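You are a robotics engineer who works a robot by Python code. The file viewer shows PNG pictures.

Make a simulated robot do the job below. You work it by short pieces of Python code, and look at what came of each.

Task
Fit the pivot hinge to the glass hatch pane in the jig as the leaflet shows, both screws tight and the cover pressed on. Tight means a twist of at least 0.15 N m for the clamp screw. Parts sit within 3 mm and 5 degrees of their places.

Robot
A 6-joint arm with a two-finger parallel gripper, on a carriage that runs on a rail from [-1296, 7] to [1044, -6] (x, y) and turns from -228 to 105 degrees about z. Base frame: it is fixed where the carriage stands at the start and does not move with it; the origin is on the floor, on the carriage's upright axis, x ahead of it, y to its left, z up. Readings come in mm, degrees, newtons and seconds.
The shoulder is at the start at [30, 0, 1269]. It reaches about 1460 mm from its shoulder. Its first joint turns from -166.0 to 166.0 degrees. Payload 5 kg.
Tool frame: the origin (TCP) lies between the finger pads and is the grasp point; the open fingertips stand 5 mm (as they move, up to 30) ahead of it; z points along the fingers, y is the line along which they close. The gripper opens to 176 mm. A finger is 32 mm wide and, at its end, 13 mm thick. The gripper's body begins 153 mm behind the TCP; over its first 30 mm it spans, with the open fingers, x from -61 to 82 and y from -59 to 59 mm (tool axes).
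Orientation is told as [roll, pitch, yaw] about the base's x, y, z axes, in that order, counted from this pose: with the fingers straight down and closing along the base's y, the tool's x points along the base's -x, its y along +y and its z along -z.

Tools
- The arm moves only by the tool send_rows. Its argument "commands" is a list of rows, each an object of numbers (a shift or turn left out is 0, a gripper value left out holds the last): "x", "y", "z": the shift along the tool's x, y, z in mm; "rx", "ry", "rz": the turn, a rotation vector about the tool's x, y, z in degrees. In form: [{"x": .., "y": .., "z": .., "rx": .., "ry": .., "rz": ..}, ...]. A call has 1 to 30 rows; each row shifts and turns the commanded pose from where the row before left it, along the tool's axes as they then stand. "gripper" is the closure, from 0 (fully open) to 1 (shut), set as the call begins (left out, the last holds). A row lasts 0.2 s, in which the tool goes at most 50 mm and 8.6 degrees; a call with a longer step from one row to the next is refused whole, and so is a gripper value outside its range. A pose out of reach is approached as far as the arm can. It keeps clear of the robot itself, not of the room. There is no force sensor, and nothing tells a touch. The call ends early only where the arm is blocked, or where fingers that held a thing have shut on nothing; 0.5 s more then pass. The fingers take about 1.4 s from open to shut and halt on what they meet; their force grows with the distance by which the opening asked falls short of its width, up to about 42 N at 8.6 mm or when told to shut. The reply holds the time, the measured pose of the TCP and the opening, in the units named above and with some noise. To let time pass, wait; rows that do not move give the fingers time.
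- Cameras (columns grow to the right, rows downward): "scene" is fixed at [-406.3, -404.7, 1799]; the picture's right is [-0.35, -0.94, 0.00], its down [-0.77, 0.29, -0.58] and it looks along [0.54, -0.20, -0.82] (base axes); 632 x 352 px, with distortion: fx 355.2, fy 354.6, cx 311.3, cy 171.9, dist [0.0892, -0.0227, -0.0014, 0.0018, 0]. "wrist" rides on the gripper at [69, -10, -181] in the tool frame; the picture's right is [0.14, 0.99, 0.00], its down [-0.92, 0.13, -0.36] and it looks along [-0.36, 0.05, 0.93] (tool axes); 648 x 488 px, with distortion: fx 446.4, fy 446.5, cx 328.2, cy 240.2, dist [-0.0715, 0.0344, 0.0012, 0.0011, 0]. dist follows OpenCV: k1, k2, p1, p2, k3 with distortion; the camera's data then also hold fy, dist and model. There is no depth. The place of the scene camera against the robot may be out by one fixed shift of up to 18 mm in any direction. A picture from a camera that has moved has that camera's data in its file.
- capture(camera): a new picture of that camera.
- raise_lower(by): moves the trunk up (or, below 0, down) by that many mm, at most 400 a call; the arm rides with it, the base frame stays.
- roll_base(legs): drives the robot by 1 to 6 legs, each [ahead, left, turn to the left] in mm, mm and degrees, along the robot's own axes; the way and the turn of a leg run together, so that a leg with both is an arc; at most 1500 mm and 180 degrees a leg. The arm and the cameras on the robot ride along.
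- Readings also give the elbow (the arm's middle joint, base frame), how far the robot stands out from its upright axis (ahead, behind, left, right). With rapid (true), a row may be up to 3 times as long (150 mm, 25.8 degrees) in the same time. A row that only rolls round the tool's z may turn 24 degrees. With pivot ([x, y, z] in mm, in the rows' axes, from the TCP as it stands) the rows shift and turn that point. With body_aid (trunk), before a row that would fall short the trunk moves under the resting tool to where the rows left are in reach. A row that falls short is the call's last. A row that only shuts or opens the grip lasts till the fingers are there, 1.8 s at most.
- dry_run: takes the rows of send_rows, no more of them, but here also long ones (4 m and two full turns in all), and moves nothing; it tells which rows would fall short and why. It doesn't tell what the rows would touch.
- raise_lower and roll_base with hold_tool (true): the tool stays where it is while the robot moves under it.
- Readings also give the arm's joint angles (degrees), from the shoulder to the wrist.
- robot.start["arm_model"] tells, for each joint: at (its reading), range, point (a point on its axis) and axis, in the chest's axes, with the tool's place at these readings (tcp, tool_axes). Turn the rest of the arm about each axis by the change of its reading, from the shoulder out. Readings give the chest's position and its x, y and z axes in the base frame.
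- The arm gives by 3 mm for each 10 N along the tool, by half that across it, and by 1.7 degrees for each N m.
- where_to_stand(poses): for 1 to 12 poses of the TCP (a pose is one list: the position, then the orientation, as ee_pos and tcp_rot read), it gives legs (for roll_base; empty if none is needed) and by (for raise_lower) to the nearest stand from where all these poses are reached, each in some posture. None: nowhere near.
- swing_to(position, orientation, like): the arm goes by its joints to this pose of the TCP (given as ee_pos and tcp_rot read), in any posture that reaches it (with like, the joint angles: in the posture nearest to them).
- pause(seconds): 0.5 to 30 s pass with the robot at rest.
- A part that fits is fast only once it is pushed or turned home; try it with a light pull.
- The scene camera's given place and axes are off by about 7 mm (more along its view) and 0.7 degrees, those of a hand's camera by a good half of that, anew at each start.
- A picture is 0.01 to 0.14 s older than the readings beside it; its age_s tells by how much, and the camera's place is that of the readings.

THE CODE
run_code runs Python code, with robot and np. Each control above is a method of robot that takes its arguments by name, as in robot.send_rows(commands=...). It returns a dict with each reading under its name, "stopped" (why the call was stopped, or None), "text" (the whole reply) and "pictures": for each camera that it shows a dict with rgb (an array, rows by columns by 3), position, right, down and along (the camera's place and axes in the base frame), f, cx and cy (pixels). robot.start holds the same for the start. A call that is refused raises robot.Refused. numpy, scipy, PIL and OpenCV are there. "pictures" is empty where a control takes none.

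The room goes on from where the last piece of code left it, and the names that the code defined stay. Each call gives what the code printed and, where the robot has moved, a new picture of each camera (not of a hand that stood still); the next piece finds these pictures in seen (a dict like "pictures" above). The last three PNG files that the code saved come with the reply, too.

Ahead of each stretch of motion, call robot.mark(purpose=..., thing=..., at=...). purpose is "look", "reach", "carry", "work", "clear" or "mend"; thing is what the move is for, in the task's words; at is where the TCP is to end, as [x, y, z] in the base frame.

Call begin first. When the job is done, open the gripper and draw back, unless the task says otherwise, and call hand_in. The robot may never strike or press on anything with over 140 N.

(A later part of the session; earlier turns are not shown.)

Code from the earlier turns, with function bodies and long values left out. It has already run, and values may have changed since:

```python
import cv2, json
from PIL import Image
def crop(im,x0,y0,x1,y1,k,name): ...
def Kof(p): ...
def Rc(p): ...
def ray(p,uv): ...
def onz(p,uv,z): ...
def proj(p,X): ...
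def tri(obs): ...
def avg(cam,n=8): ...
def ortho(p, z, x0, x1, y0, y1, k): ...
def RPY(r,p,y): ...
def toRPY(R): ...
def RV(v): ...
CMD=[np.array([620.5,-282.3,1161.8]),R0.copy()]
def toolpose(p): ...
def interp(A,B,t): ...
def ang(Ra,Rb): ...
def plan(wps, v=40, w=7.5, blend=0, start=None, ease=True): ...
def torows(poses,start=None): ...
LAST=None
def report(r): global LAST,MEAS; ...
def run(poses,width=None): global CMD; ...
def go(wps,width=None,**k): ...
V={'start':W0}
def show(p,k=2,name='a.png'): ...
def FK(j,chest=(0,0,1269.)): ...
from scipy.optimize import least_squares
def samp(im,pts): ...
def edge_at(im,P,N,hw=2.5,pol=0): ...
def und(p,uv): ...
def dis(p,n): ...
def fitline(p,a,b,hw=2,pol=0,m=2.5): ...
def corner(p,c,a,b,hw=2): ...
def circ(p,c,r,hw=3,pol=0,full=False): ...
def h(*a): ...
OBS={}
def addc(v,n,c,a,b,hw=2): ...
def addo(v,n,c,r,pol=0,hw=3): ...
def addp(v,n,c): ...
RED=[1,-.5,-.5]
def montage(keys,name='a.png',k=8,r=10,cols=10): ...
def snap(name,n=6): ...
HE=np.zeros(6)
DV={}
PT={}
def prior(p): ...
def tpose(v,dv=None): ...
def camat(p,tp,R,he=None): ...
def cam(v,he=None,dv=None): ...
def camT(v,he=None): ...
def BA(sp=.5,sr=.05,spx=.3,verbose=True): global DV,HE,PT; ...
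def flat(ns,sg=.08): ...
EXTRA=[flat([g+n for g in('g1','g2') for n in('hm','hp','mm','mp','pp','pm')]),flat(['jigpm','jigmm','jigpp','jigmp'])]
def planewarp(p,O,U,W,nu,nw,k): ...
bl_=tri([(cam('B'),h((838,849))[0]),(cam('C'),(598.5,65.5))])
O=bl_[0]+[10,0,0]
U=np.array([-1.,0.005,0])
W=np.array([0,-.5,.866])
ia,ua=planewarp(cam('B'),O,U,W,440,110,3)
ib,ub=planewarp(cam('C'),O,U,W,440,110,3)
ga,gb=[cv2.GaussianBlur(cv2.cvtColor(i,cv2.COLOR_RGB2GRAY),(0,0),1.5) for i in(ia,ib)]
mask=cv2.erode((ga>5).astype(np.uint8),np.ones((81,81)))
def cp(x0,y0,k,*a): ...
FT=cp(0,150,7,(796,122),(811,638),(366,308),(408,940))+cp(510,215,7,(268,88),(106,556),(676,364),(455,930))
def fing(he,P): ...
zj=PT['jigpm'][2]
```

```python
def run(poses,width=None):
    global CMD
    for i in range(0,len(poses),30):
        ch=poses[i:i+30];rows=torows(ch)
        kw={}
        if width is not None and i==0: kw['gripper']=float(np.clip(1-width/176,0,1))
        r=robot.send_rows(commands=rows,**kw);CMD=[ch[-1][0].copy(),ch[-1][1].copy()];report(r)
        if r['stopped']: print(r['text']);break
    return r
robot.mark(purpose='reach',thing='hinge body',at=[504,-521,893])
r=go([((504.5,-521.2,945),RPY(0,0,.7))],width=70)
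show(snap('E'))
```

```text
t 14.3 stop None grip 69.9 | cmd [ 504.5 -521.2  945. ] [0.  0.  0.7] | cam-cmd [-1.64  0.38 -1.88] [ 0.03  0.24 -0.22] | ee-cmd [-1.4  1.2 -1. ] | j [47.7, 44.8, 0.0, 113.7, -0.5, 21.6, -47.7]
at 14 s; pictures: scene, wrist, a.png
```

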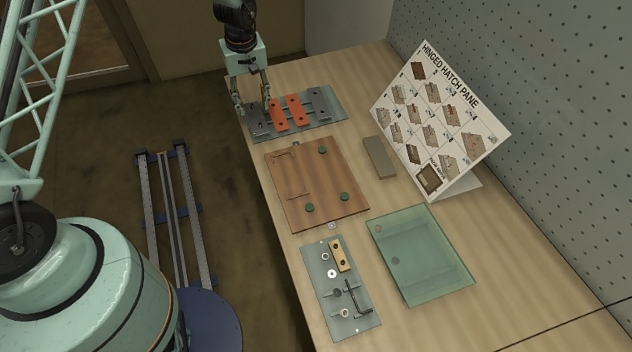

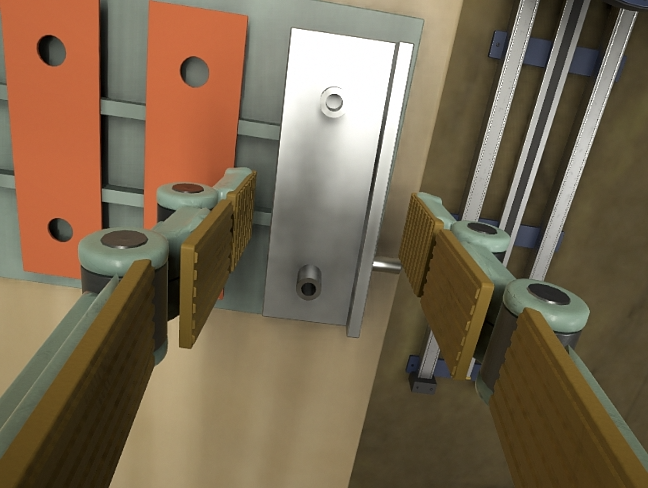

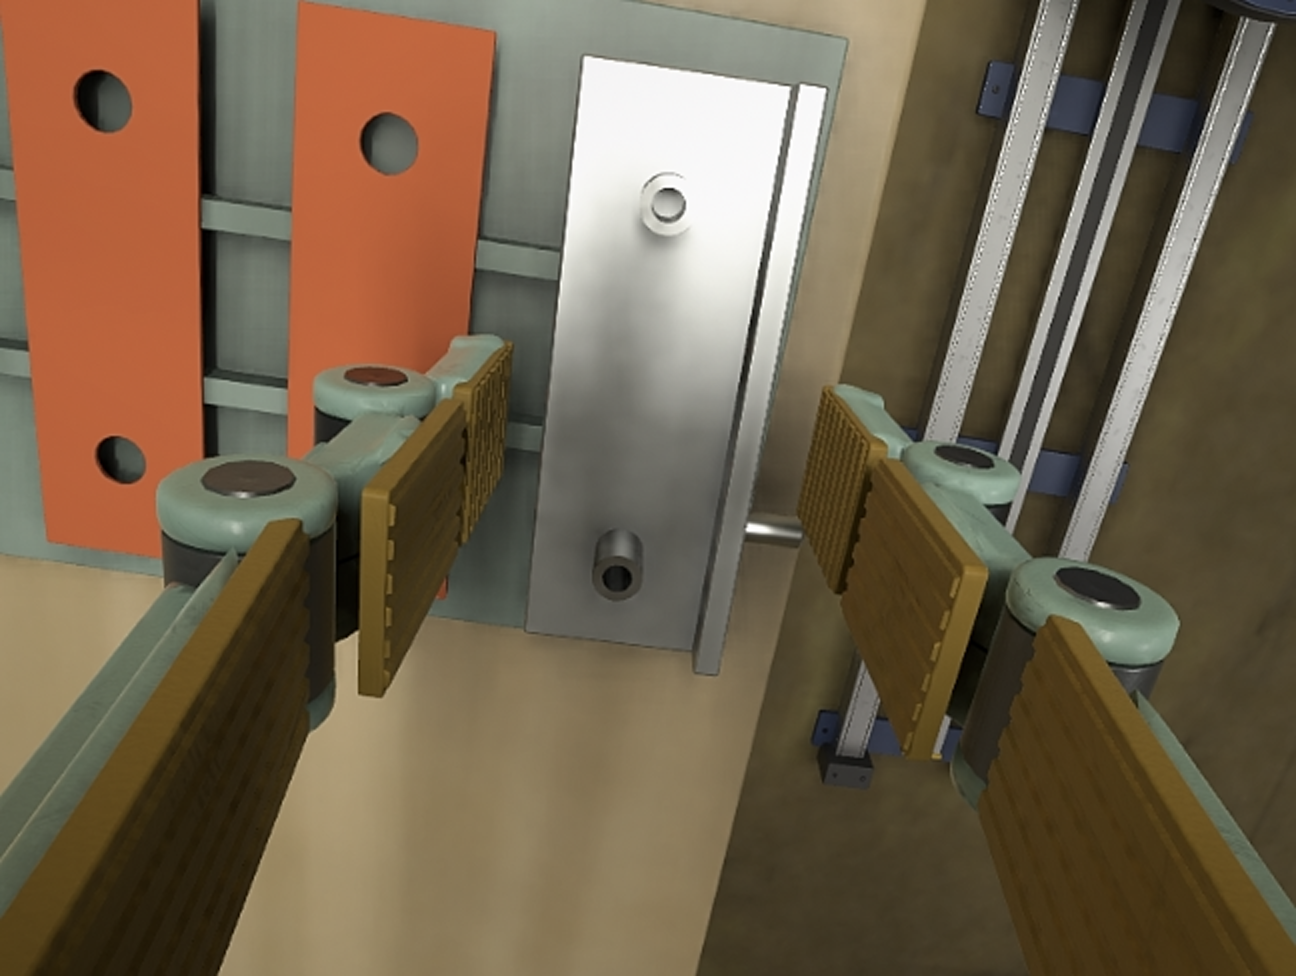

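```python
addc('E','g1mp',(495,31),(303,2),(472,320));addo('E','g1hm',(389,143),30,RED);addo('E','g2hm',(103,100),30,RED);addo('E','g2hp',(120,459),24,RED)
addc('E','bmm',(582,55),(790,85),(545,420));addc('E','bpm',(525,631),(690,649),(541,470));addp('E','blipm',(828,88));addp('E','blipp',(718,675));addo('E','bossm',(669,205),16);addo('E','bossp',(617,578),14,hw=2)
addc('E','traymp',(847,39),(650,12),(815,230))
montage([k for k in OBS if k[0]=='E'],cols=11)
BA(sp=.8)
for n,X in PT.items():
    if n[:2]!='lf':print(n,X)
crop(V['E']['rgb'],205,160,275,285,8,'b.png');crop(V['E']['rgb'],390,180,460,305,8,'c.png')
c=camT('E')
for uv,y in zip(h((513,344),(504,478),(826,388),(798,518)),[-35,-35,35,35]):
    o,d=ray(c,uv);print(o+d*(y-o[1])/d[1])
```

```text
HE [-6.55 -0.49 10.2  -0.21  0.13 -0.13] sd [0.5  0.56 2.63 0.1  0.11 0.1 ] cost 30.9
A [-0.2  -0.42 -1.39  0.03  0.    0.03] vs cam [ 0.71 -0.05 -1.63] vs ee [-1.12 -0.8  -1.15] vs cmd [ 0.78 -0.1   0.95] rms 0.19 []
B [ 0.8   0.43  0.56  0.01 -0.03 -0.01] vs cam [-0.07  0.54  0.36] vs ee [1.67 0.32 0.77] vs cmd [2.37 0.62 0.87] rms 0.06 []
C [ 0.1  -0.07  0.14 -0.    0.01  0.  ] vs cam [ 0.1  -0.54  0.23] vs ee [0.1  0.4  0.05] vs cmd [ 1.02  1.86 -0.33] rms 0.04 []
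D [-0.47  0.21  0.67 -0.05 -0.    0.02] vs cam [-0.26 -0.05  0.13] vs ee [-0.68  0.46  1.21] vs cmd [-1.48 -0.04  0.81] rms 0.26 [('traymm', [-0.9, 0.2])]
E [-0.25 -0.41 -0.03 -0.01 -0.01 -0.03] vs cam [-0.13 -0.    0.41] vs ee [-0.37 -0.82 -0.47] vs cmd [-1.77  0.38 -1.47] rms 0.15 []
start [ 0.09  0.26 -0.22  0.01 -0.   -0.01] vs cam [-0.01  0.21  0.03] vs ee [ 0.19  0.31 -0.47] vs cmd [-0.01  0.21  0.03] rms 0.11 []
blipm [ 422.92 -492.64  888.71]
blipp [ 585.47 -490.36  887.81]
bmm [ 423.65 -551.42  875.82]
bossm [ 454.57 -525.61  894.61]
bossp [ 554.47 -524.45  894.05]
bpm [ 586.12 -549.31  875.16]
g1hm [ 451.21 -599.36  869.66]
g1hp [ 550.94 -600.02  869.66]
g1mm [ 420.03 -624.03  869.65]
g1mp [ 420.5  -574.34  869.68]
g1pp [ 582.04 -575.36  869.66]
g2hm [ 450.71 -674.26  869.65]
g2hp [ 550.43 -674.85  869.66]
g2mm [ 419.58 -699.13  869.64]
g2mp [ 420.03 -649.46  869.67]
jigpm [ 345.09 -753.75  863.88]
table [ 790.71 -467.07  849.43]
tabm [ 367.19 -634.99  855.44]
tabp [ 367.45 -612.65  855.2 ]
traymm [ 404.71 -844.17  856.65]
traymp [ 407.67 -484.02  856.9 ]
trays [ 412.98 -664.32  858.27]
[ 15.08 -35.    25.04]
[-19.22 -35.    30.32]
[16.09 35.   20.41]
[-15.5   35.    20.28]
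at 14 s; pictures: a.png, b.png, c.png
```

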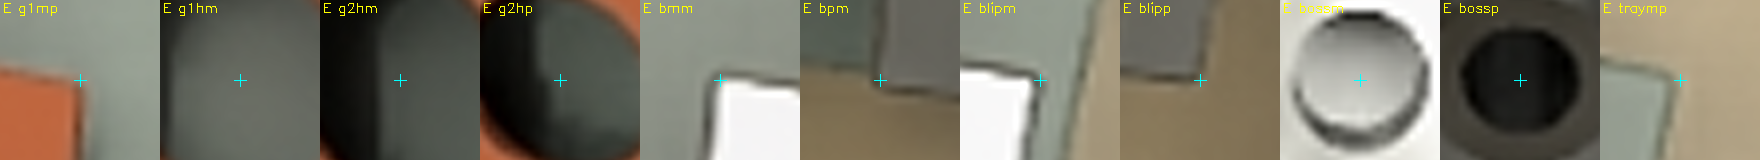

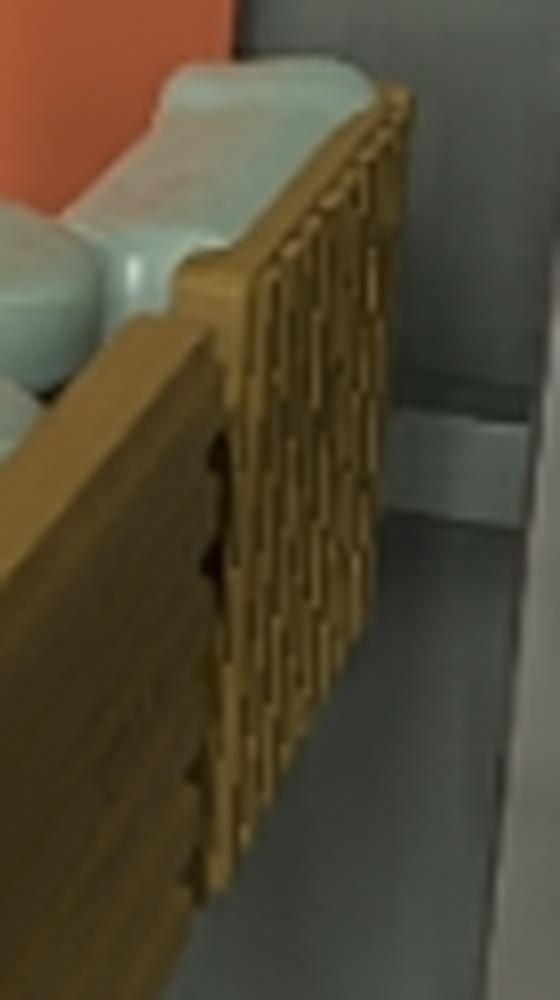

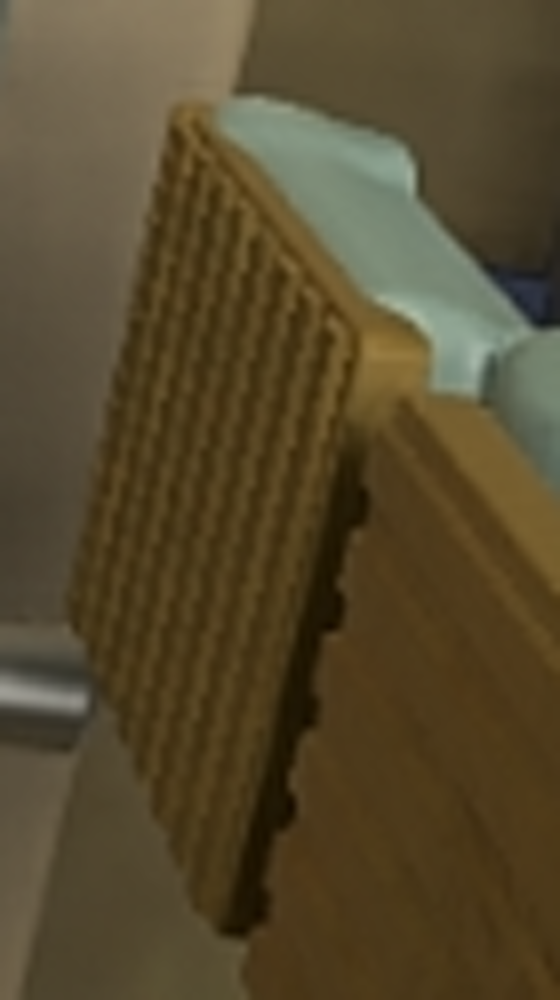

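```python
r=go([((504.5,-520.9,892.3),RPY(0,0,.75))],v=20)
show(snap('F'))
```

```text
t 15.8 stop None grip 69.9 | cmd [ 504.5 -520.9  892.3] [0.   0.   0.75] | cam-cmd [-0.47  0.67  0.51] [ 0.1  -0.16 -0.28] | ee-cmd [-0.7  1.1 -0.4] | j [47.8, 49.1, 0.0, 113.6, 0.5, 17.3, -48.8]
at 16 s; pictures: scene, wrist, a.png
```

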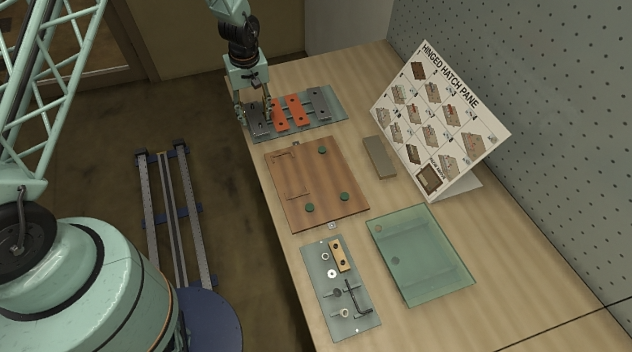

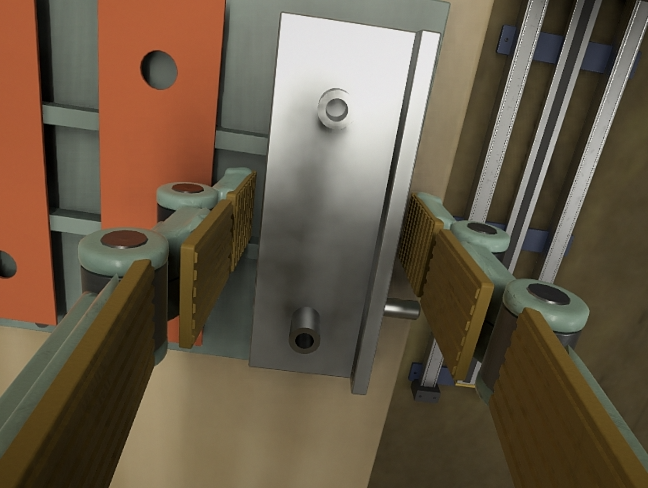

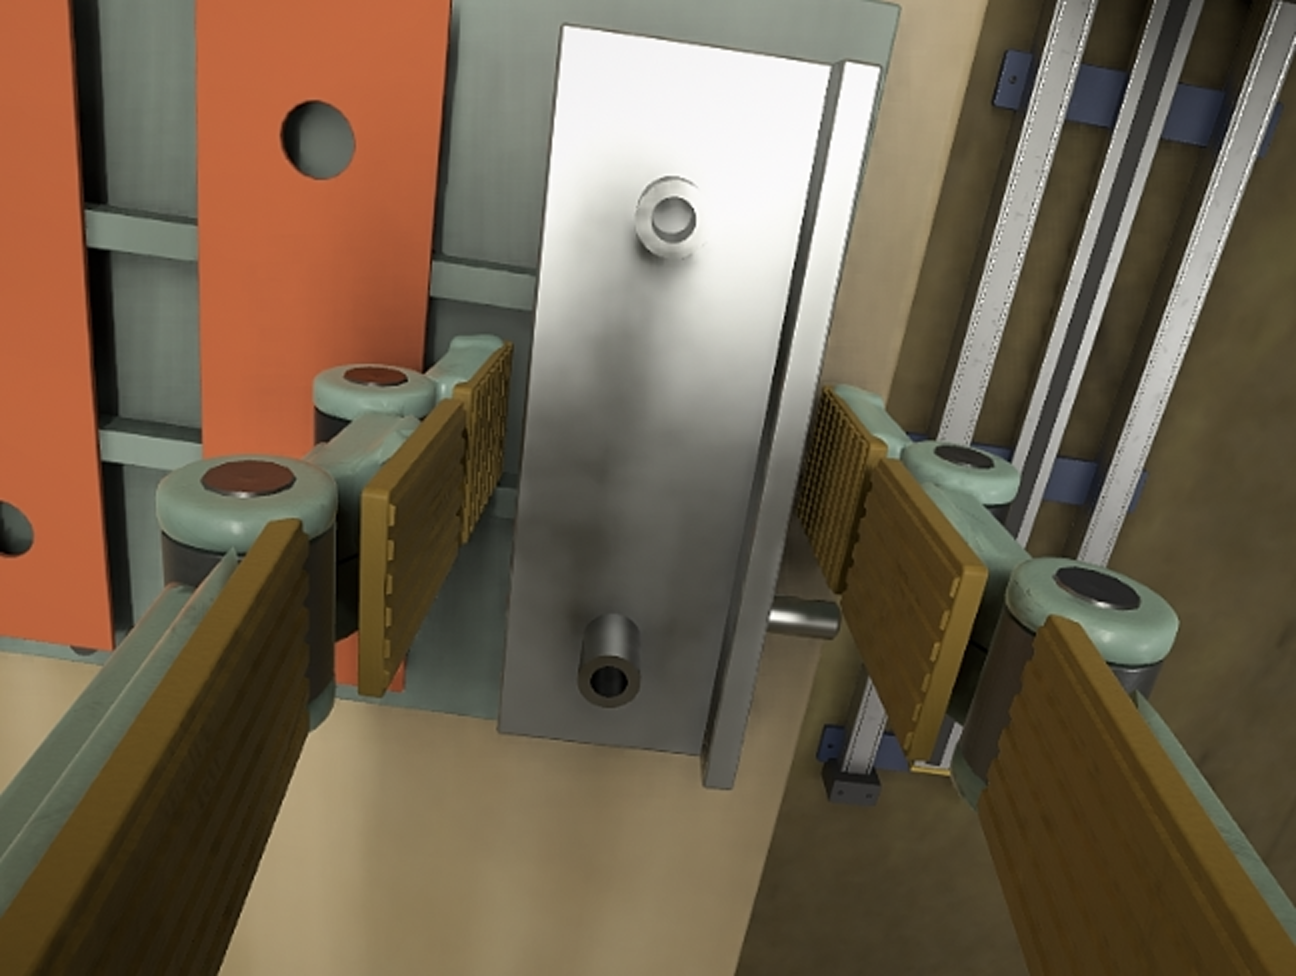

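```python
def grip(width,n=1): return run([[CMD[0].copy(),CMD[1].copy()]]*n,width)
addo('F','g1hm',(318,140),38,RED);addc('F','bmm',(562,24),(825,64),(520,450));addc('F','bpm',(498,731),(700,754),(514,520));addp('F','blipm',(881,67));addp('F','blipp',(733,789));addo('F','bossm',(674,219),22);addo('F','bossp',(609,682),17,hw=2)
r=grip(45)
show(snap('G'))
```

```text
t 16.5 stop None grip 59.5 | cmd [ 504.5 -520.9  892.3] [0.   0.   0.75] | cam-cmd [-0.44  0.68  0.66] [ 0.1  -0.2  -0.27] | ee-cmd [-0.6  1.1 -0.2] | j [47.8, 49.0, 0.0, 113.6, 0.7, 17.3, -49.0]
at 17 s; pictures: scene, wrist, a.png
```

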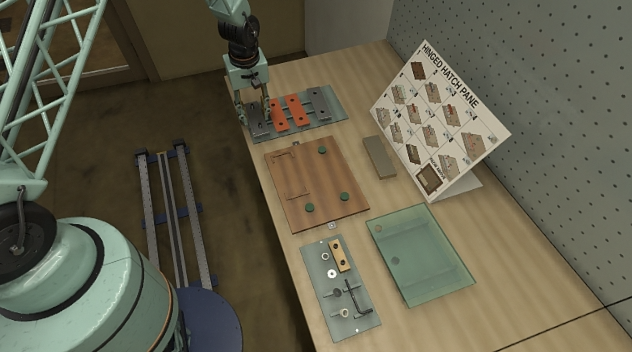

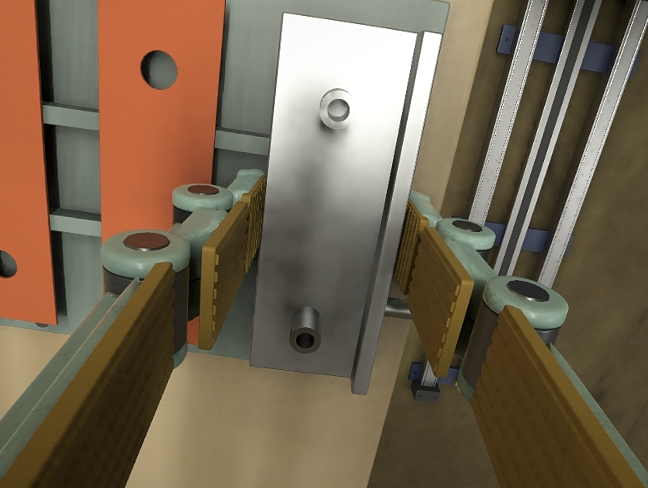

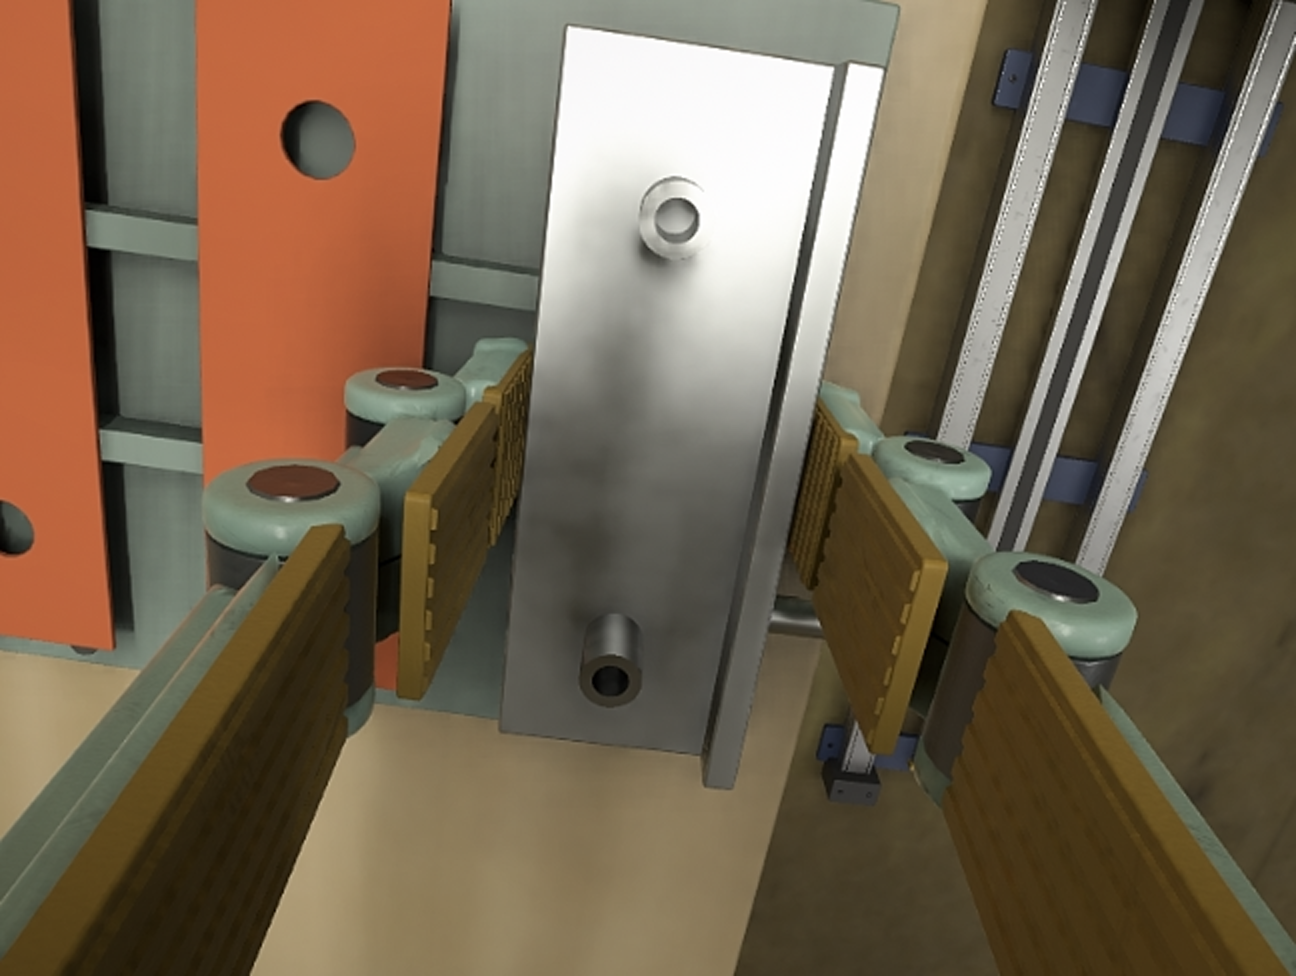

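```python
robot.mark(purpose='carry',thing='hinge body',at=[236,-559,889])
Rn=RPY(0,0,-.15)
r=go([((504.5,-520.9,935),CMD[1]),((236,-558.9,935),Rn),((236,-558.9,899),Rn)],v=30,blend=30)
show(snap('H'))
```

```text
t 19.6 stop None grip 59.5 | cmd [ 236.  -558.9  899. ] [ 0.    0.   -0.15] | cam-cmd [ 1.55 -0.75  0.86] [0.32 0.08 0.19] | ee-cmd [1.5 0.  2.6] | j [69.6, 45.2, 0.0, 127.4, -0.6, 7.6, -69.1]
at 20 s; pictures: scene, wrist, a.png
```

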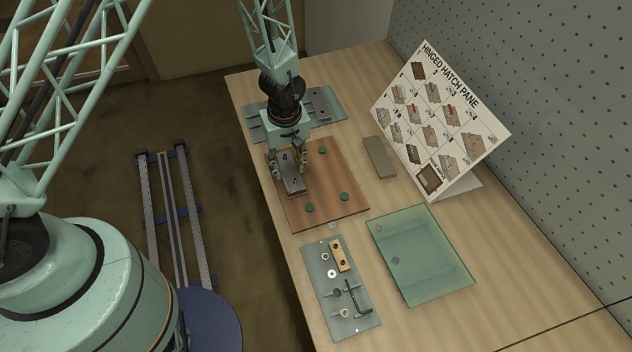

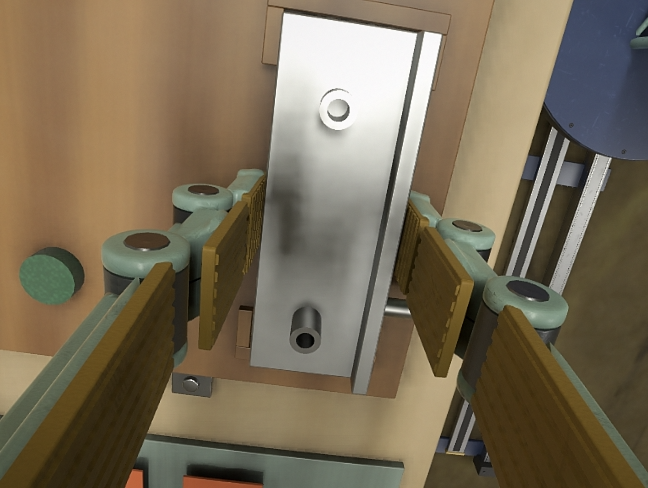

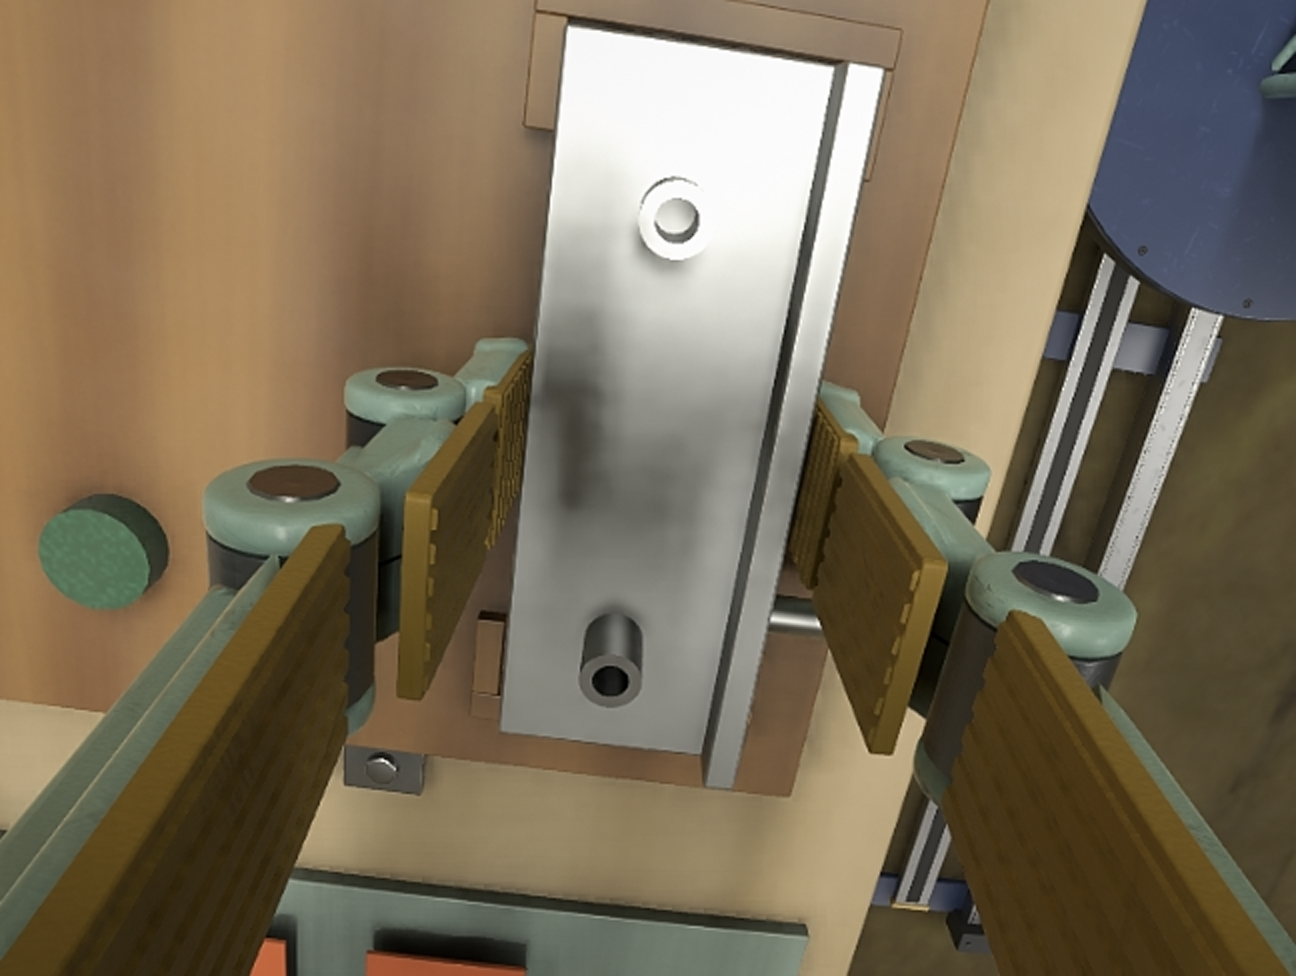

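```python
addp('H','n1',(901,30));addp('D','n1',(920,163))
addp('H','n2',(524,126));addp('D','n2',(693,261))
addp('H','n3',(534,12));addp('D','n3',(693,193))
addp('H','n4',(473,692));addp('D','n4',(697,626));addp('B','n4',(874,99))
addc('H','jigpp',(791,797),(500,766),(822,650));addc('H','g1mp',(526,969),(370,953),(526,976)) if 0 else None
addp('H','traymp',(806,937));addp('H','g1mp',(526,969.5));addp('H','g1mm',(367,954))
addo('H','padpm',(95,557),(56,51),pol=[-.2,-1,-.2]);addo('D','padpm',(448,572),(36,34),pol=[0.5,-1,0.2]);addo('B','padmm',(204,228),39,pol=[0.5,-1,0.2])
montage([k for k in OBS if k[1] in('n1','n2','n3','n4','jigpp')]+[('H','traymp'),('H','g1mp'),('H','g1mm')],cols=8)
montage([k for k in OBS if k[1][:3]=='pad'],name='b.png',k=5,r=36,cols=4)
BA(sp=.8)
for n in ['n1','n2','n3','n4','jigpp','jigpm','padpm','bmm','bpm','blipm','blipp','bossm','bossp']:print(n,PT[n])
# body in the tool frame
pF,RF=tpose('F');pH,RH=tpose('H')
uvH=dict(bmm=corner(V['H'],*h((566,25),(825,64),(520,450))),bpm=corner(V['H'],*h((499,731),(700,754),(514,520))),blipm=h((885,68))[0],blipp=h((734,789))[0])
BW={}
for n,uv in uvH.items():
    zt=(RF.T@(PT[n]-pF))[2];BW[n]=pH+RH@onz(camT('H'),uv,zt);print(n,BW[n])
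zn=np.mean([PT['n%d'%i][2] for i in(1,2,3,4)])
N=np.array([onz(cam('D'),uv,zn) for uv in h((713,193),(897,190),(869,623),(715,626))]);print(N,N.mean(0),np.mean(list(BW.values()),0))
```

```text
HE [-6.46 -0.64 10.96 -0.26  0.11 -0.17] sd [0.47 0.53 2.53 0.09 0.1  0.09] cost 57.3
A [-0.01 -0.34 -1.4   0.02 -0.    0.04] vs cam [ 0.9   0.03 -1.64] vs ee [-0.92 -0.72 -1.17] vs cmd [ 0.98 -0.02  0.93] rms 0.24 [('blipp', [0.1, -0.9])]
B [ 0.89  0.54  0.87  0.02 -0.02 -0.01] vs cam [0.03 0.65 0.66] vs ee [1.76 0.43 1.08] vs cmd [2.46 0.73 1.18] rms 0.10 []
C [ 0.15 -0.12  0.28 -0.    0.    0.  ] vs cam [ 0.15 -0.59  0.37] vs ee [0.15 0.36 0.19] vs cmd [ 1.07  1.81 -0.19] rms 0.03 []
D [-0.17 -0.01  0.38 -0.04 -0.04  0.02] vs cam [ 0.04 -0.27 -0.16] vs ee [-0.38  0.25  0.92] vs cmd [-1.18 -0.25  0.52] rms 0.27 [('traymm', [-0.9, 0.2])]
E [-0.08 -0.31  0.06 -0.02 -0.02 -0.  ] vs cam [0.04 0.09 0.5 ] vs ee [-0.2  -0.72 -0.38] vs cmd [-1.6   0.48 -1.38] rms 0.19 []
F [-0.28 -0.59 -0.64  0.    0.02 -0.03] vs cam [-0.39 -0.38 -1.1 ] vs ee [-0.16 -0.81 -0.19] vs cmd [-0.86  0.29 -0.59] rms 0.24 []
H [-0.36  0.71  0.23  0.01  0.03 -0.  ] vs cam [-0.39  1.09  1.09] vs ee [-0.34  0.34 -0.64] vs cmd [1.16 0.34 1.96] rms 0.33 []
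start [-0.05  0.16 -0.04  0.01 -0.   -0.01] vs cam [-0.15  0.11  0.21] vs ee [ 0.05  0.21 -0.29] vs cmd [-0.15  0.11  0.21] rms 0.08 []
n1 [ 145.68 -520.14  866.15]
n2 [ 176.27 -596.58  865.79]
n3 [ 153.65 -596.48  867.35]
n4 [ 319.62 -597.06  868.13]
jigpp [ 347.26 -503.36  863.08]
jigpm [ 345.57 -753.64  863.08]
padpm [ 290.39 -693.29  873.79]
bmm [ 423.85 -551.23  875.32]
bpm [ 586.24 -548.91  875.25]
blipm [ 423.1  -492.66  888.24]
blipp [ 585.47 -490.01  887.25]
bossm [ 454.74 -525.55  894.19]
bossp [ 554.59 -524.23  893.57]
bmm [ 156.95 -587.72  884.8 ]
bpm [ 319.01 -587.28  884.02]
blipm [ 156.88 -529.37  897.96]
blipp [ 319.01 -528.19  896.26]
[[ 153.82 -589.67  866.86]
 [ 154.24 -527.32  866.86]
 [ 321.53 -527.61  866.86]
 [ 320.73 -589.9   866.86]] [ 237.58 -558.63  866.86] [ 237.96 -558.14  890.76]
at 20 s; pictures: a.png, b.png
```

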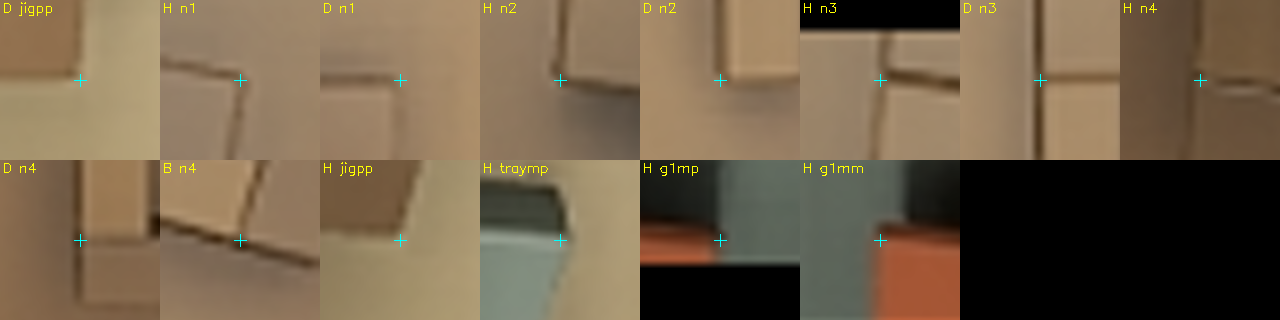

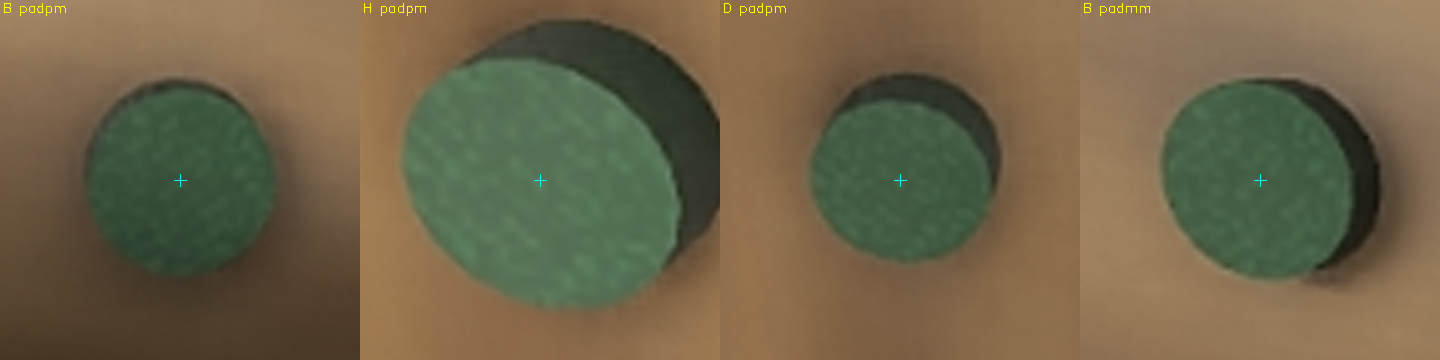

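```python
r=go([((236.2,-559.2,887.2),RPY(0,0,-.4))],v=6)
show(snap('I'))
def locate(v,obs,sp=.8,sr=.06):
    # pose of a view from known points
    names=list(obs);X=np.array([PT[n] for n in names]);uv=np.array([obs[n] for n in names])
    o=least_squares(lambda d:np.r_[(proj(cam(v,HE,d),X)-uv).ravel()/.3,d/[sp,sp,sp,sr,sr,sr]],np.zeros(6),loss='soft_l1',f_scale=2)
    DV[v]=o.x;print(v,'tcp',tpose(v)[0],'vs cmd',tpose(v)[0]-V[v]['cmd'][0],'res',np.abs(proj(cam(v),X)-uv).max(1))
def track(v,n,ref,half=12,srch=7):
    # find point n in view v by its patch in view ref, warped on the level plane through it
    cv_,cr=cam(v),cam(ref);X=onz(cr,OBS[(ref,n)],PT[n][2]);u0=proj(cv_,X)[0];K=4
    if not(half<u0[0]<648-half and half<u0[1]<488-half): return None,0
    g=np.arange(-half*K,half*K+1)/K;G=np.stack(np.meshgrid(g,g),-1)+u0
    q=np.float32([[-half,-half],[half,-half],[half,half],[-half,half]])+u0.astype(np.float32)
    Hh=cv2.getPerspectiveTransform(q,np.float32(proj(cr,[onz(cv_,x,X[2]) for x in q])))
    m=cv2.perspectiveTransform(G.astype(np.float32),Hh);T=cv2.remap(cr['rgb'],m[...,0],m[...,1],cv2.INTER_CUBIC)
    g=np.arange(-(half+srch)*K,(half+srch)*K+1)/K;G=(np.stack(np.meshgrid(g,g),-1)+u0).astype(np.float32)
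    I=cv2.remap(cv_['rgb'],G[...,0],G[...,1],cv2.INTER_CUBIC,borderMode=cv2.BORDER_REPLICATE)
    def gr(a):
        a=cv2.GaussianBlur(a.astype(np.float32),(0,0),3);return np.sqrt((cv2.Sobel(a,-1,1,0)**2+cv2.Sobel(a,-1,0,1)**2).sum(-1))**.7
    S=cv2.matchTemplate(gr(I),gr(T),cv2.TM_CCOEFF_NORMED);_,mx,_,l=cv2.minMaxLoc(S)
    return u0+np.array(l)/K-srch,mx
def autoloc(v,ref,names,th=.75,add=False):
    ob={}
    for n in names:
        if (ref,n) in OBS and n in PT:
            uv,sc=track(v,n,ref)
            if sc>th: ob[n]=uv
    print(list(ob));locate(v,ob)
    if add:
        for n in ob: OBS[(v,n)]=ob[n]
autoloc('I','H',['n1','n2','n4','jigpp','traymp'])
```

```text
t 20.4 stop None grip 59.5 | cmd [ 236.2 -559.2  887.2] [ 0.   0.  -0.4] | cam-cmd [-0.45 -0.41  3.86] [-0.09 -0.55 -0.28] | ee-cmd [0.  0.  4.8] | j [70.0, 46.1, 0.0, 127.6, 4.8, 6.1, -74.3]
['n1', 'n2', 'jigpp']
I tcp [ 235.96 -559.12  892.19] vs cmd [-0.24  0.08  4.99] res [0.18 0.03 0.24]
at 20 s; pictures: scene, wrist, a.png
```

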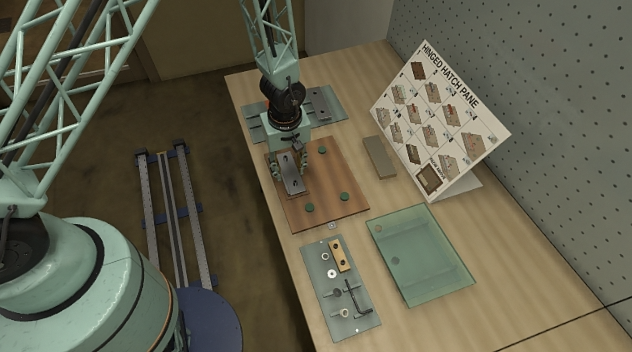

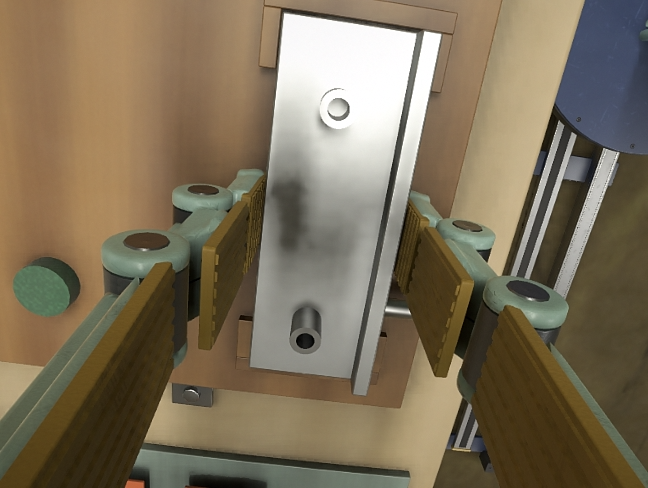

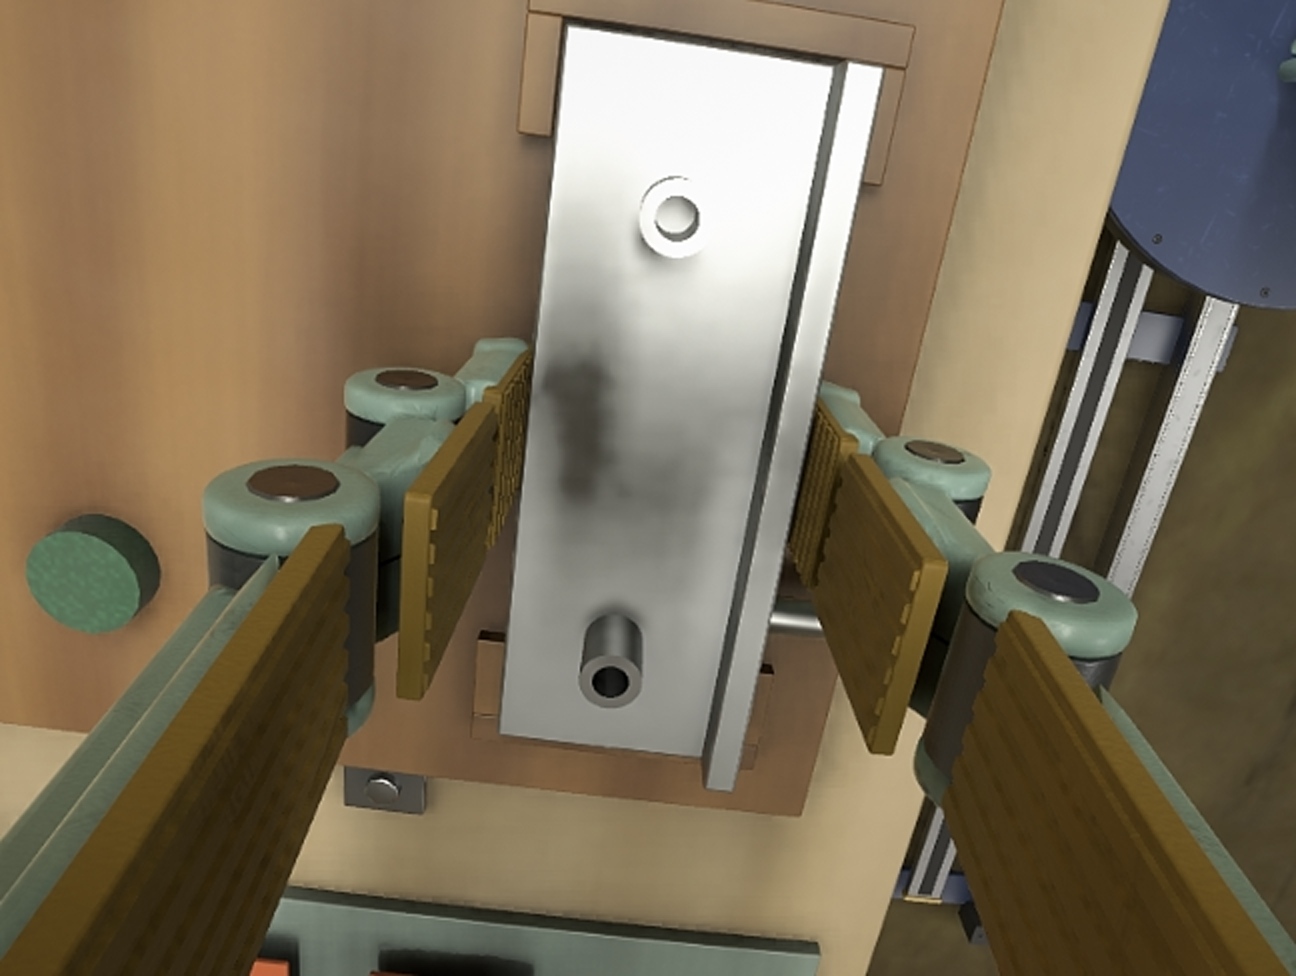

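```python
def bodyw(v,q):
    p,R=tpose(v)
    uvs=dict(bmm=corner(V[v],*h(q[0],(825,64),(520,450))),bpm=corner(V[v],*h(q[1],(700,q[1][1]+23),(514,520))),bossm=circ(V[v],h(q[2])[0],11),bossp=circ(V[v],h(q[3])[0],8.5,hw=2),blipm=h(q[4])[0],blipp=h(q[5])[0])
    for n,uv in uvs.items():
        zt=(RF.T@(PT[n]-pF))[2];print(n,uv,p+R@onz(camT(v),uv,zt))
bodyw('H',[(566,25),(499,731),(677,219),(610,681),(885,68),(734,789)])
bodyw('I',[(566,26),(499,734),(677,217),(610,682),(883,68),(734,791)])
crop(V['I']['rgb'],245,0,470,110,6,'a.png');crop(V['I']['rgb'],225,290,410,415,7,'b.png')
S2=avg('scene',10);crop(S2['rgb'],260,140,325,210,14,'c.png')
```

```text
bmm [283.39  12.35] [ 156.95 -587.72  884.8 ]
bpm [249.6  365.06] [ 319.01 -587.28  884.02]
bossm [337.98 109.9 ] [ 188.33 -562.6   903.64]
bossp [304.74 340.16] [ 287.9  -562.29  902.58]
blipm [442.25  33.75] [ 156.88 -529.37  897.96]
blipp [366.75 394.25] [ 319.01 -528.19  896.26]
bmm [283.57  12.41] [ 155.63 -587.41  875.28]
bpm [249.32 366.49] [ 318.57 -588.98  876.45]
bossm [338.11 108.92] [ 186.7  -562.58  894.31]
bossp [304.76 340.6 ] [ 286.86 -563.38  894.45]
blipm [441.25  33.75] [ 156.12 -529.39  888.02]
blipp [366.75 395.25] [ 318.81 -529.62  888.26]
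at 20 s; pictures: a.png, b.png, c.png
```

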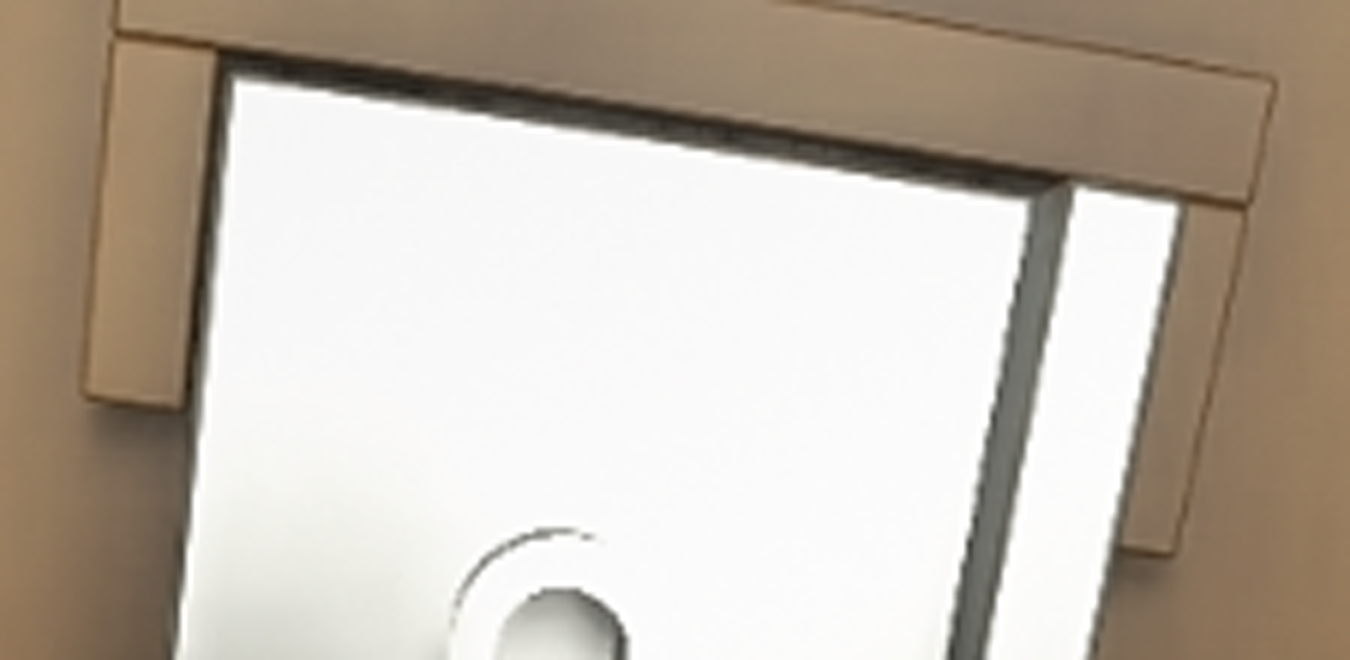

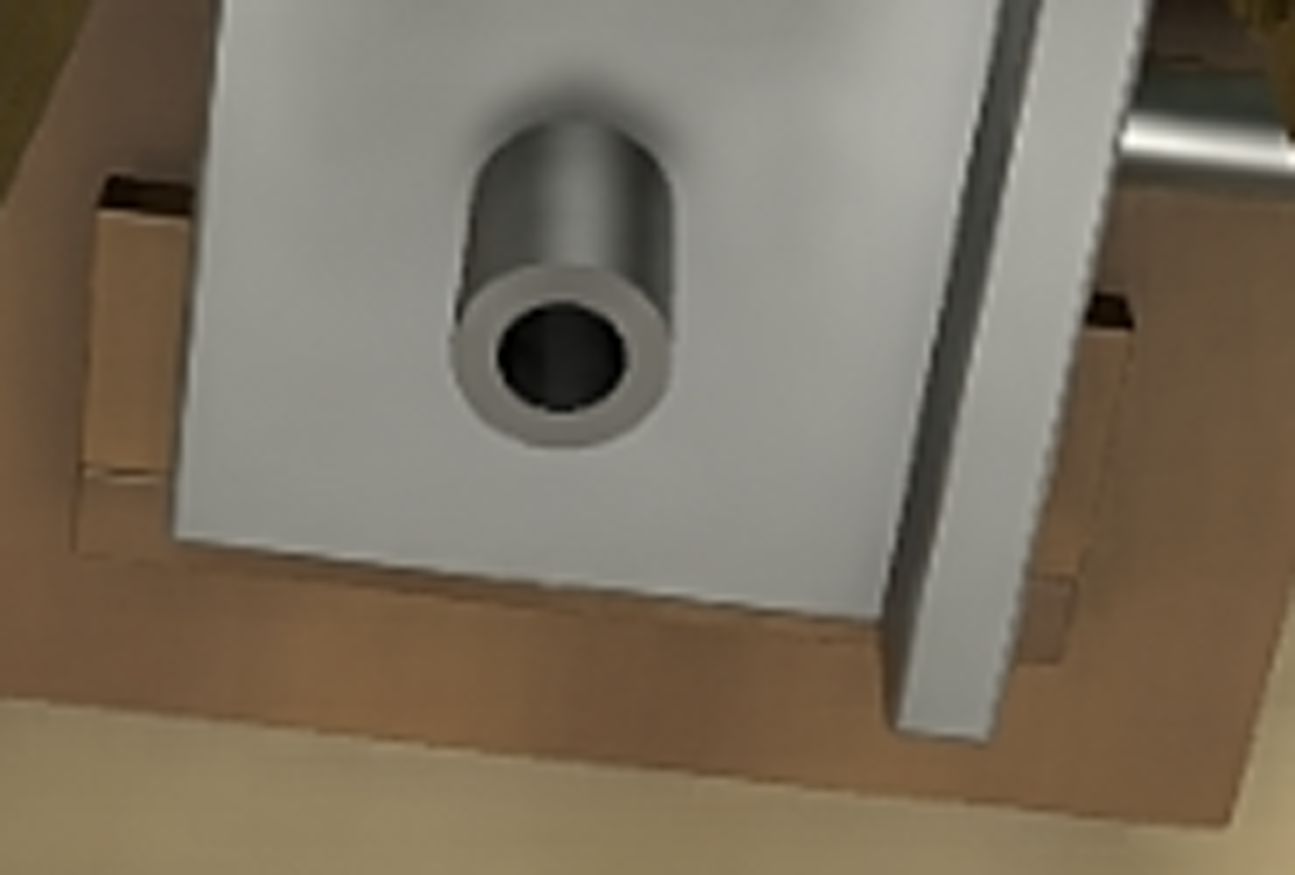

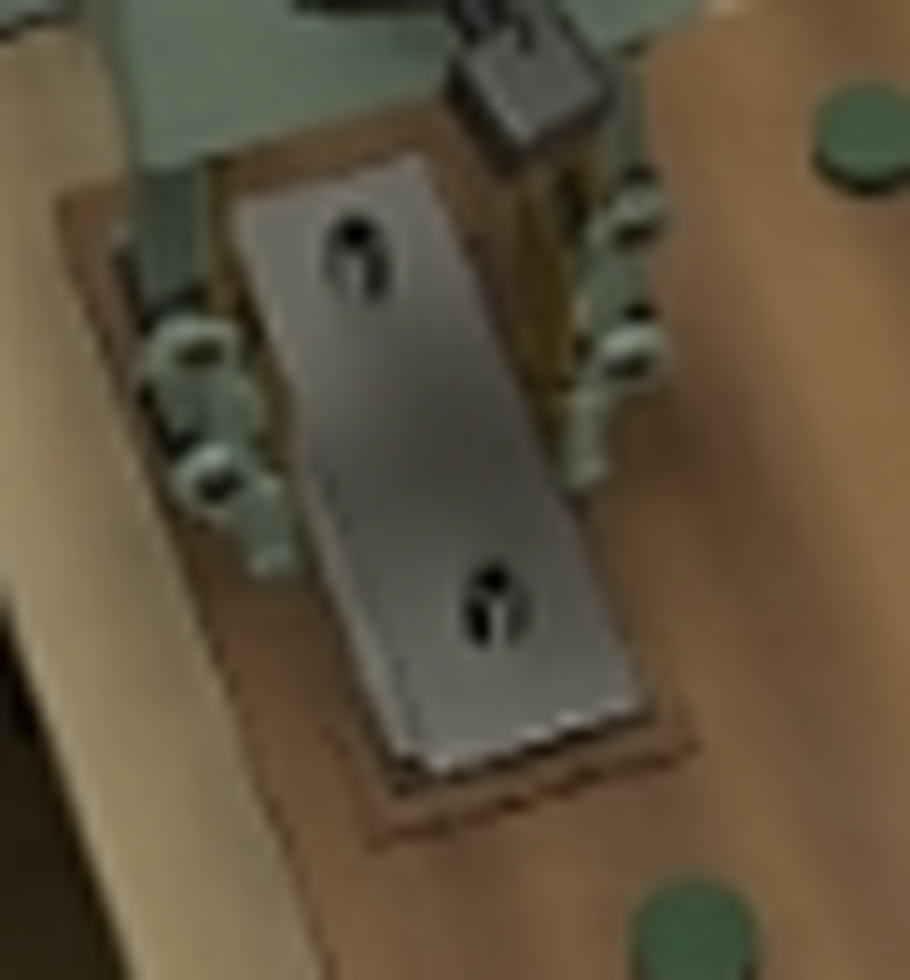

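```python
p=snap('I2');print(toolpose(p)[0],toRPY(toolpose(p)[1]),toolpose(V['I'])[0],toRPY(toolpose(V['I'])[1]))
autoloc('I2','H',['n1','n2','n4','jigpp','traymp'],th=.6)
print(LAST['text'])
for v in ['G','H','I','I2']:
    q=V[v]
    L=[fitline(q,*h((566,26),(520,450)),pol=1),fitline(q,*h((566,26),(825,64)),pol=1),fitline(q,*h((884,68),(835,330)),pol=1),fitline(q,*h((499,732),(700,755)))]
    print(v,circ(q,h((610,681))[0],8.5,hw=2,full=True),circ(q,h((677,218))[0],11,hw=2,full=True),corner(q,*h((499,733),(700,756),(514,520))),corner(q,*h((734,790),(706,787),(775,600))),corner(q,*h((884,68),(850,63),(835,330))),corner(q,*h((566,26),(825,64),(520,450))))
a=np.dstack([V['H']['rgb'].mean(2),V['I2']['rgb'].mean(2),V['I2']['rgb'].mean(2)]).astype(np.uint8)
crop(a,160,0,520,420,3,'a.png')
```

```text
[ 235.75 -559.61  891.06] [-0.09 -0.55 -0.68] [ 235.75 -559.61  891.06] [-0.09 -0.55 -0.68]
['n1', 'n2', 'n4', 'jigpp']
I2 tcp [ 235.95 -559.14  892.11] vs cmd [-0.25  0.06  4.91] res [0.14 0.05 0.17 0.33]
clock: 20.4
ee_pos: [236.2, -559.2, 892.0]
tcp_rot: [0.0, -0.5, -0.5]
grip_width: 59.5
joint angles: [70.0, 46.1, 0.0, 127.6, 4.8, 6.1, -74.3]
elbow: [197.9, -469.2, 1687.0]
joints allow a turn about the tool's z of: [240.0, -100.0]
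trunk travel left (down, up): [-236.0, 114.0]
robot x, y, heading: [-0.2, -2.6, -0.1]
stands out: [1275.0, 1526.0, 307.0, 619.0]
chest position: [0.5, 0.3, 1270.6]
chest axes: [[1.0, -0.0001, 0.0], [0.0001, 1.0, -0.0002], [0.0, 0.0002, 1.0]]
G (array([304.75, 340.15]), 15.452577590942383, 18.432043075561523) (array([337.98, 109.81]), 22.56650161743164, 23.090957641601562) [250.1  366.14] [366.59 394.9 ] [441.41  33.98] [283.3   12.52]
H (array([304.74, 340.16]), 15.36716365814209, 18.2962646484375) (array([337.98, 109.9 ]), 22.421958923339844, 22.913795471191406) [249.62 365.07] [365.53 393.62] [441.41  33.92] [283.39  12.34]
I (array([304.76, 340.59]), 15.609180450439453, 18.322425842285156) (array([338.11, 108.93]), 22.386558532714844, 22.90142059326172) [249.31 366.49] [365.68 395.05] [440.99  33.53] [283.57  12.41]
I2 (array([304.77, 340.58]), 15.628705978393555, 18.291515350341797) (array([338.11, 108.93]), 22.415048599243164, 22.913908004760742) [249.31 366.48] [365.69 395.02] [440.96  33.55] [283.58  12.43]
at 20 s; pictures: a.png
```

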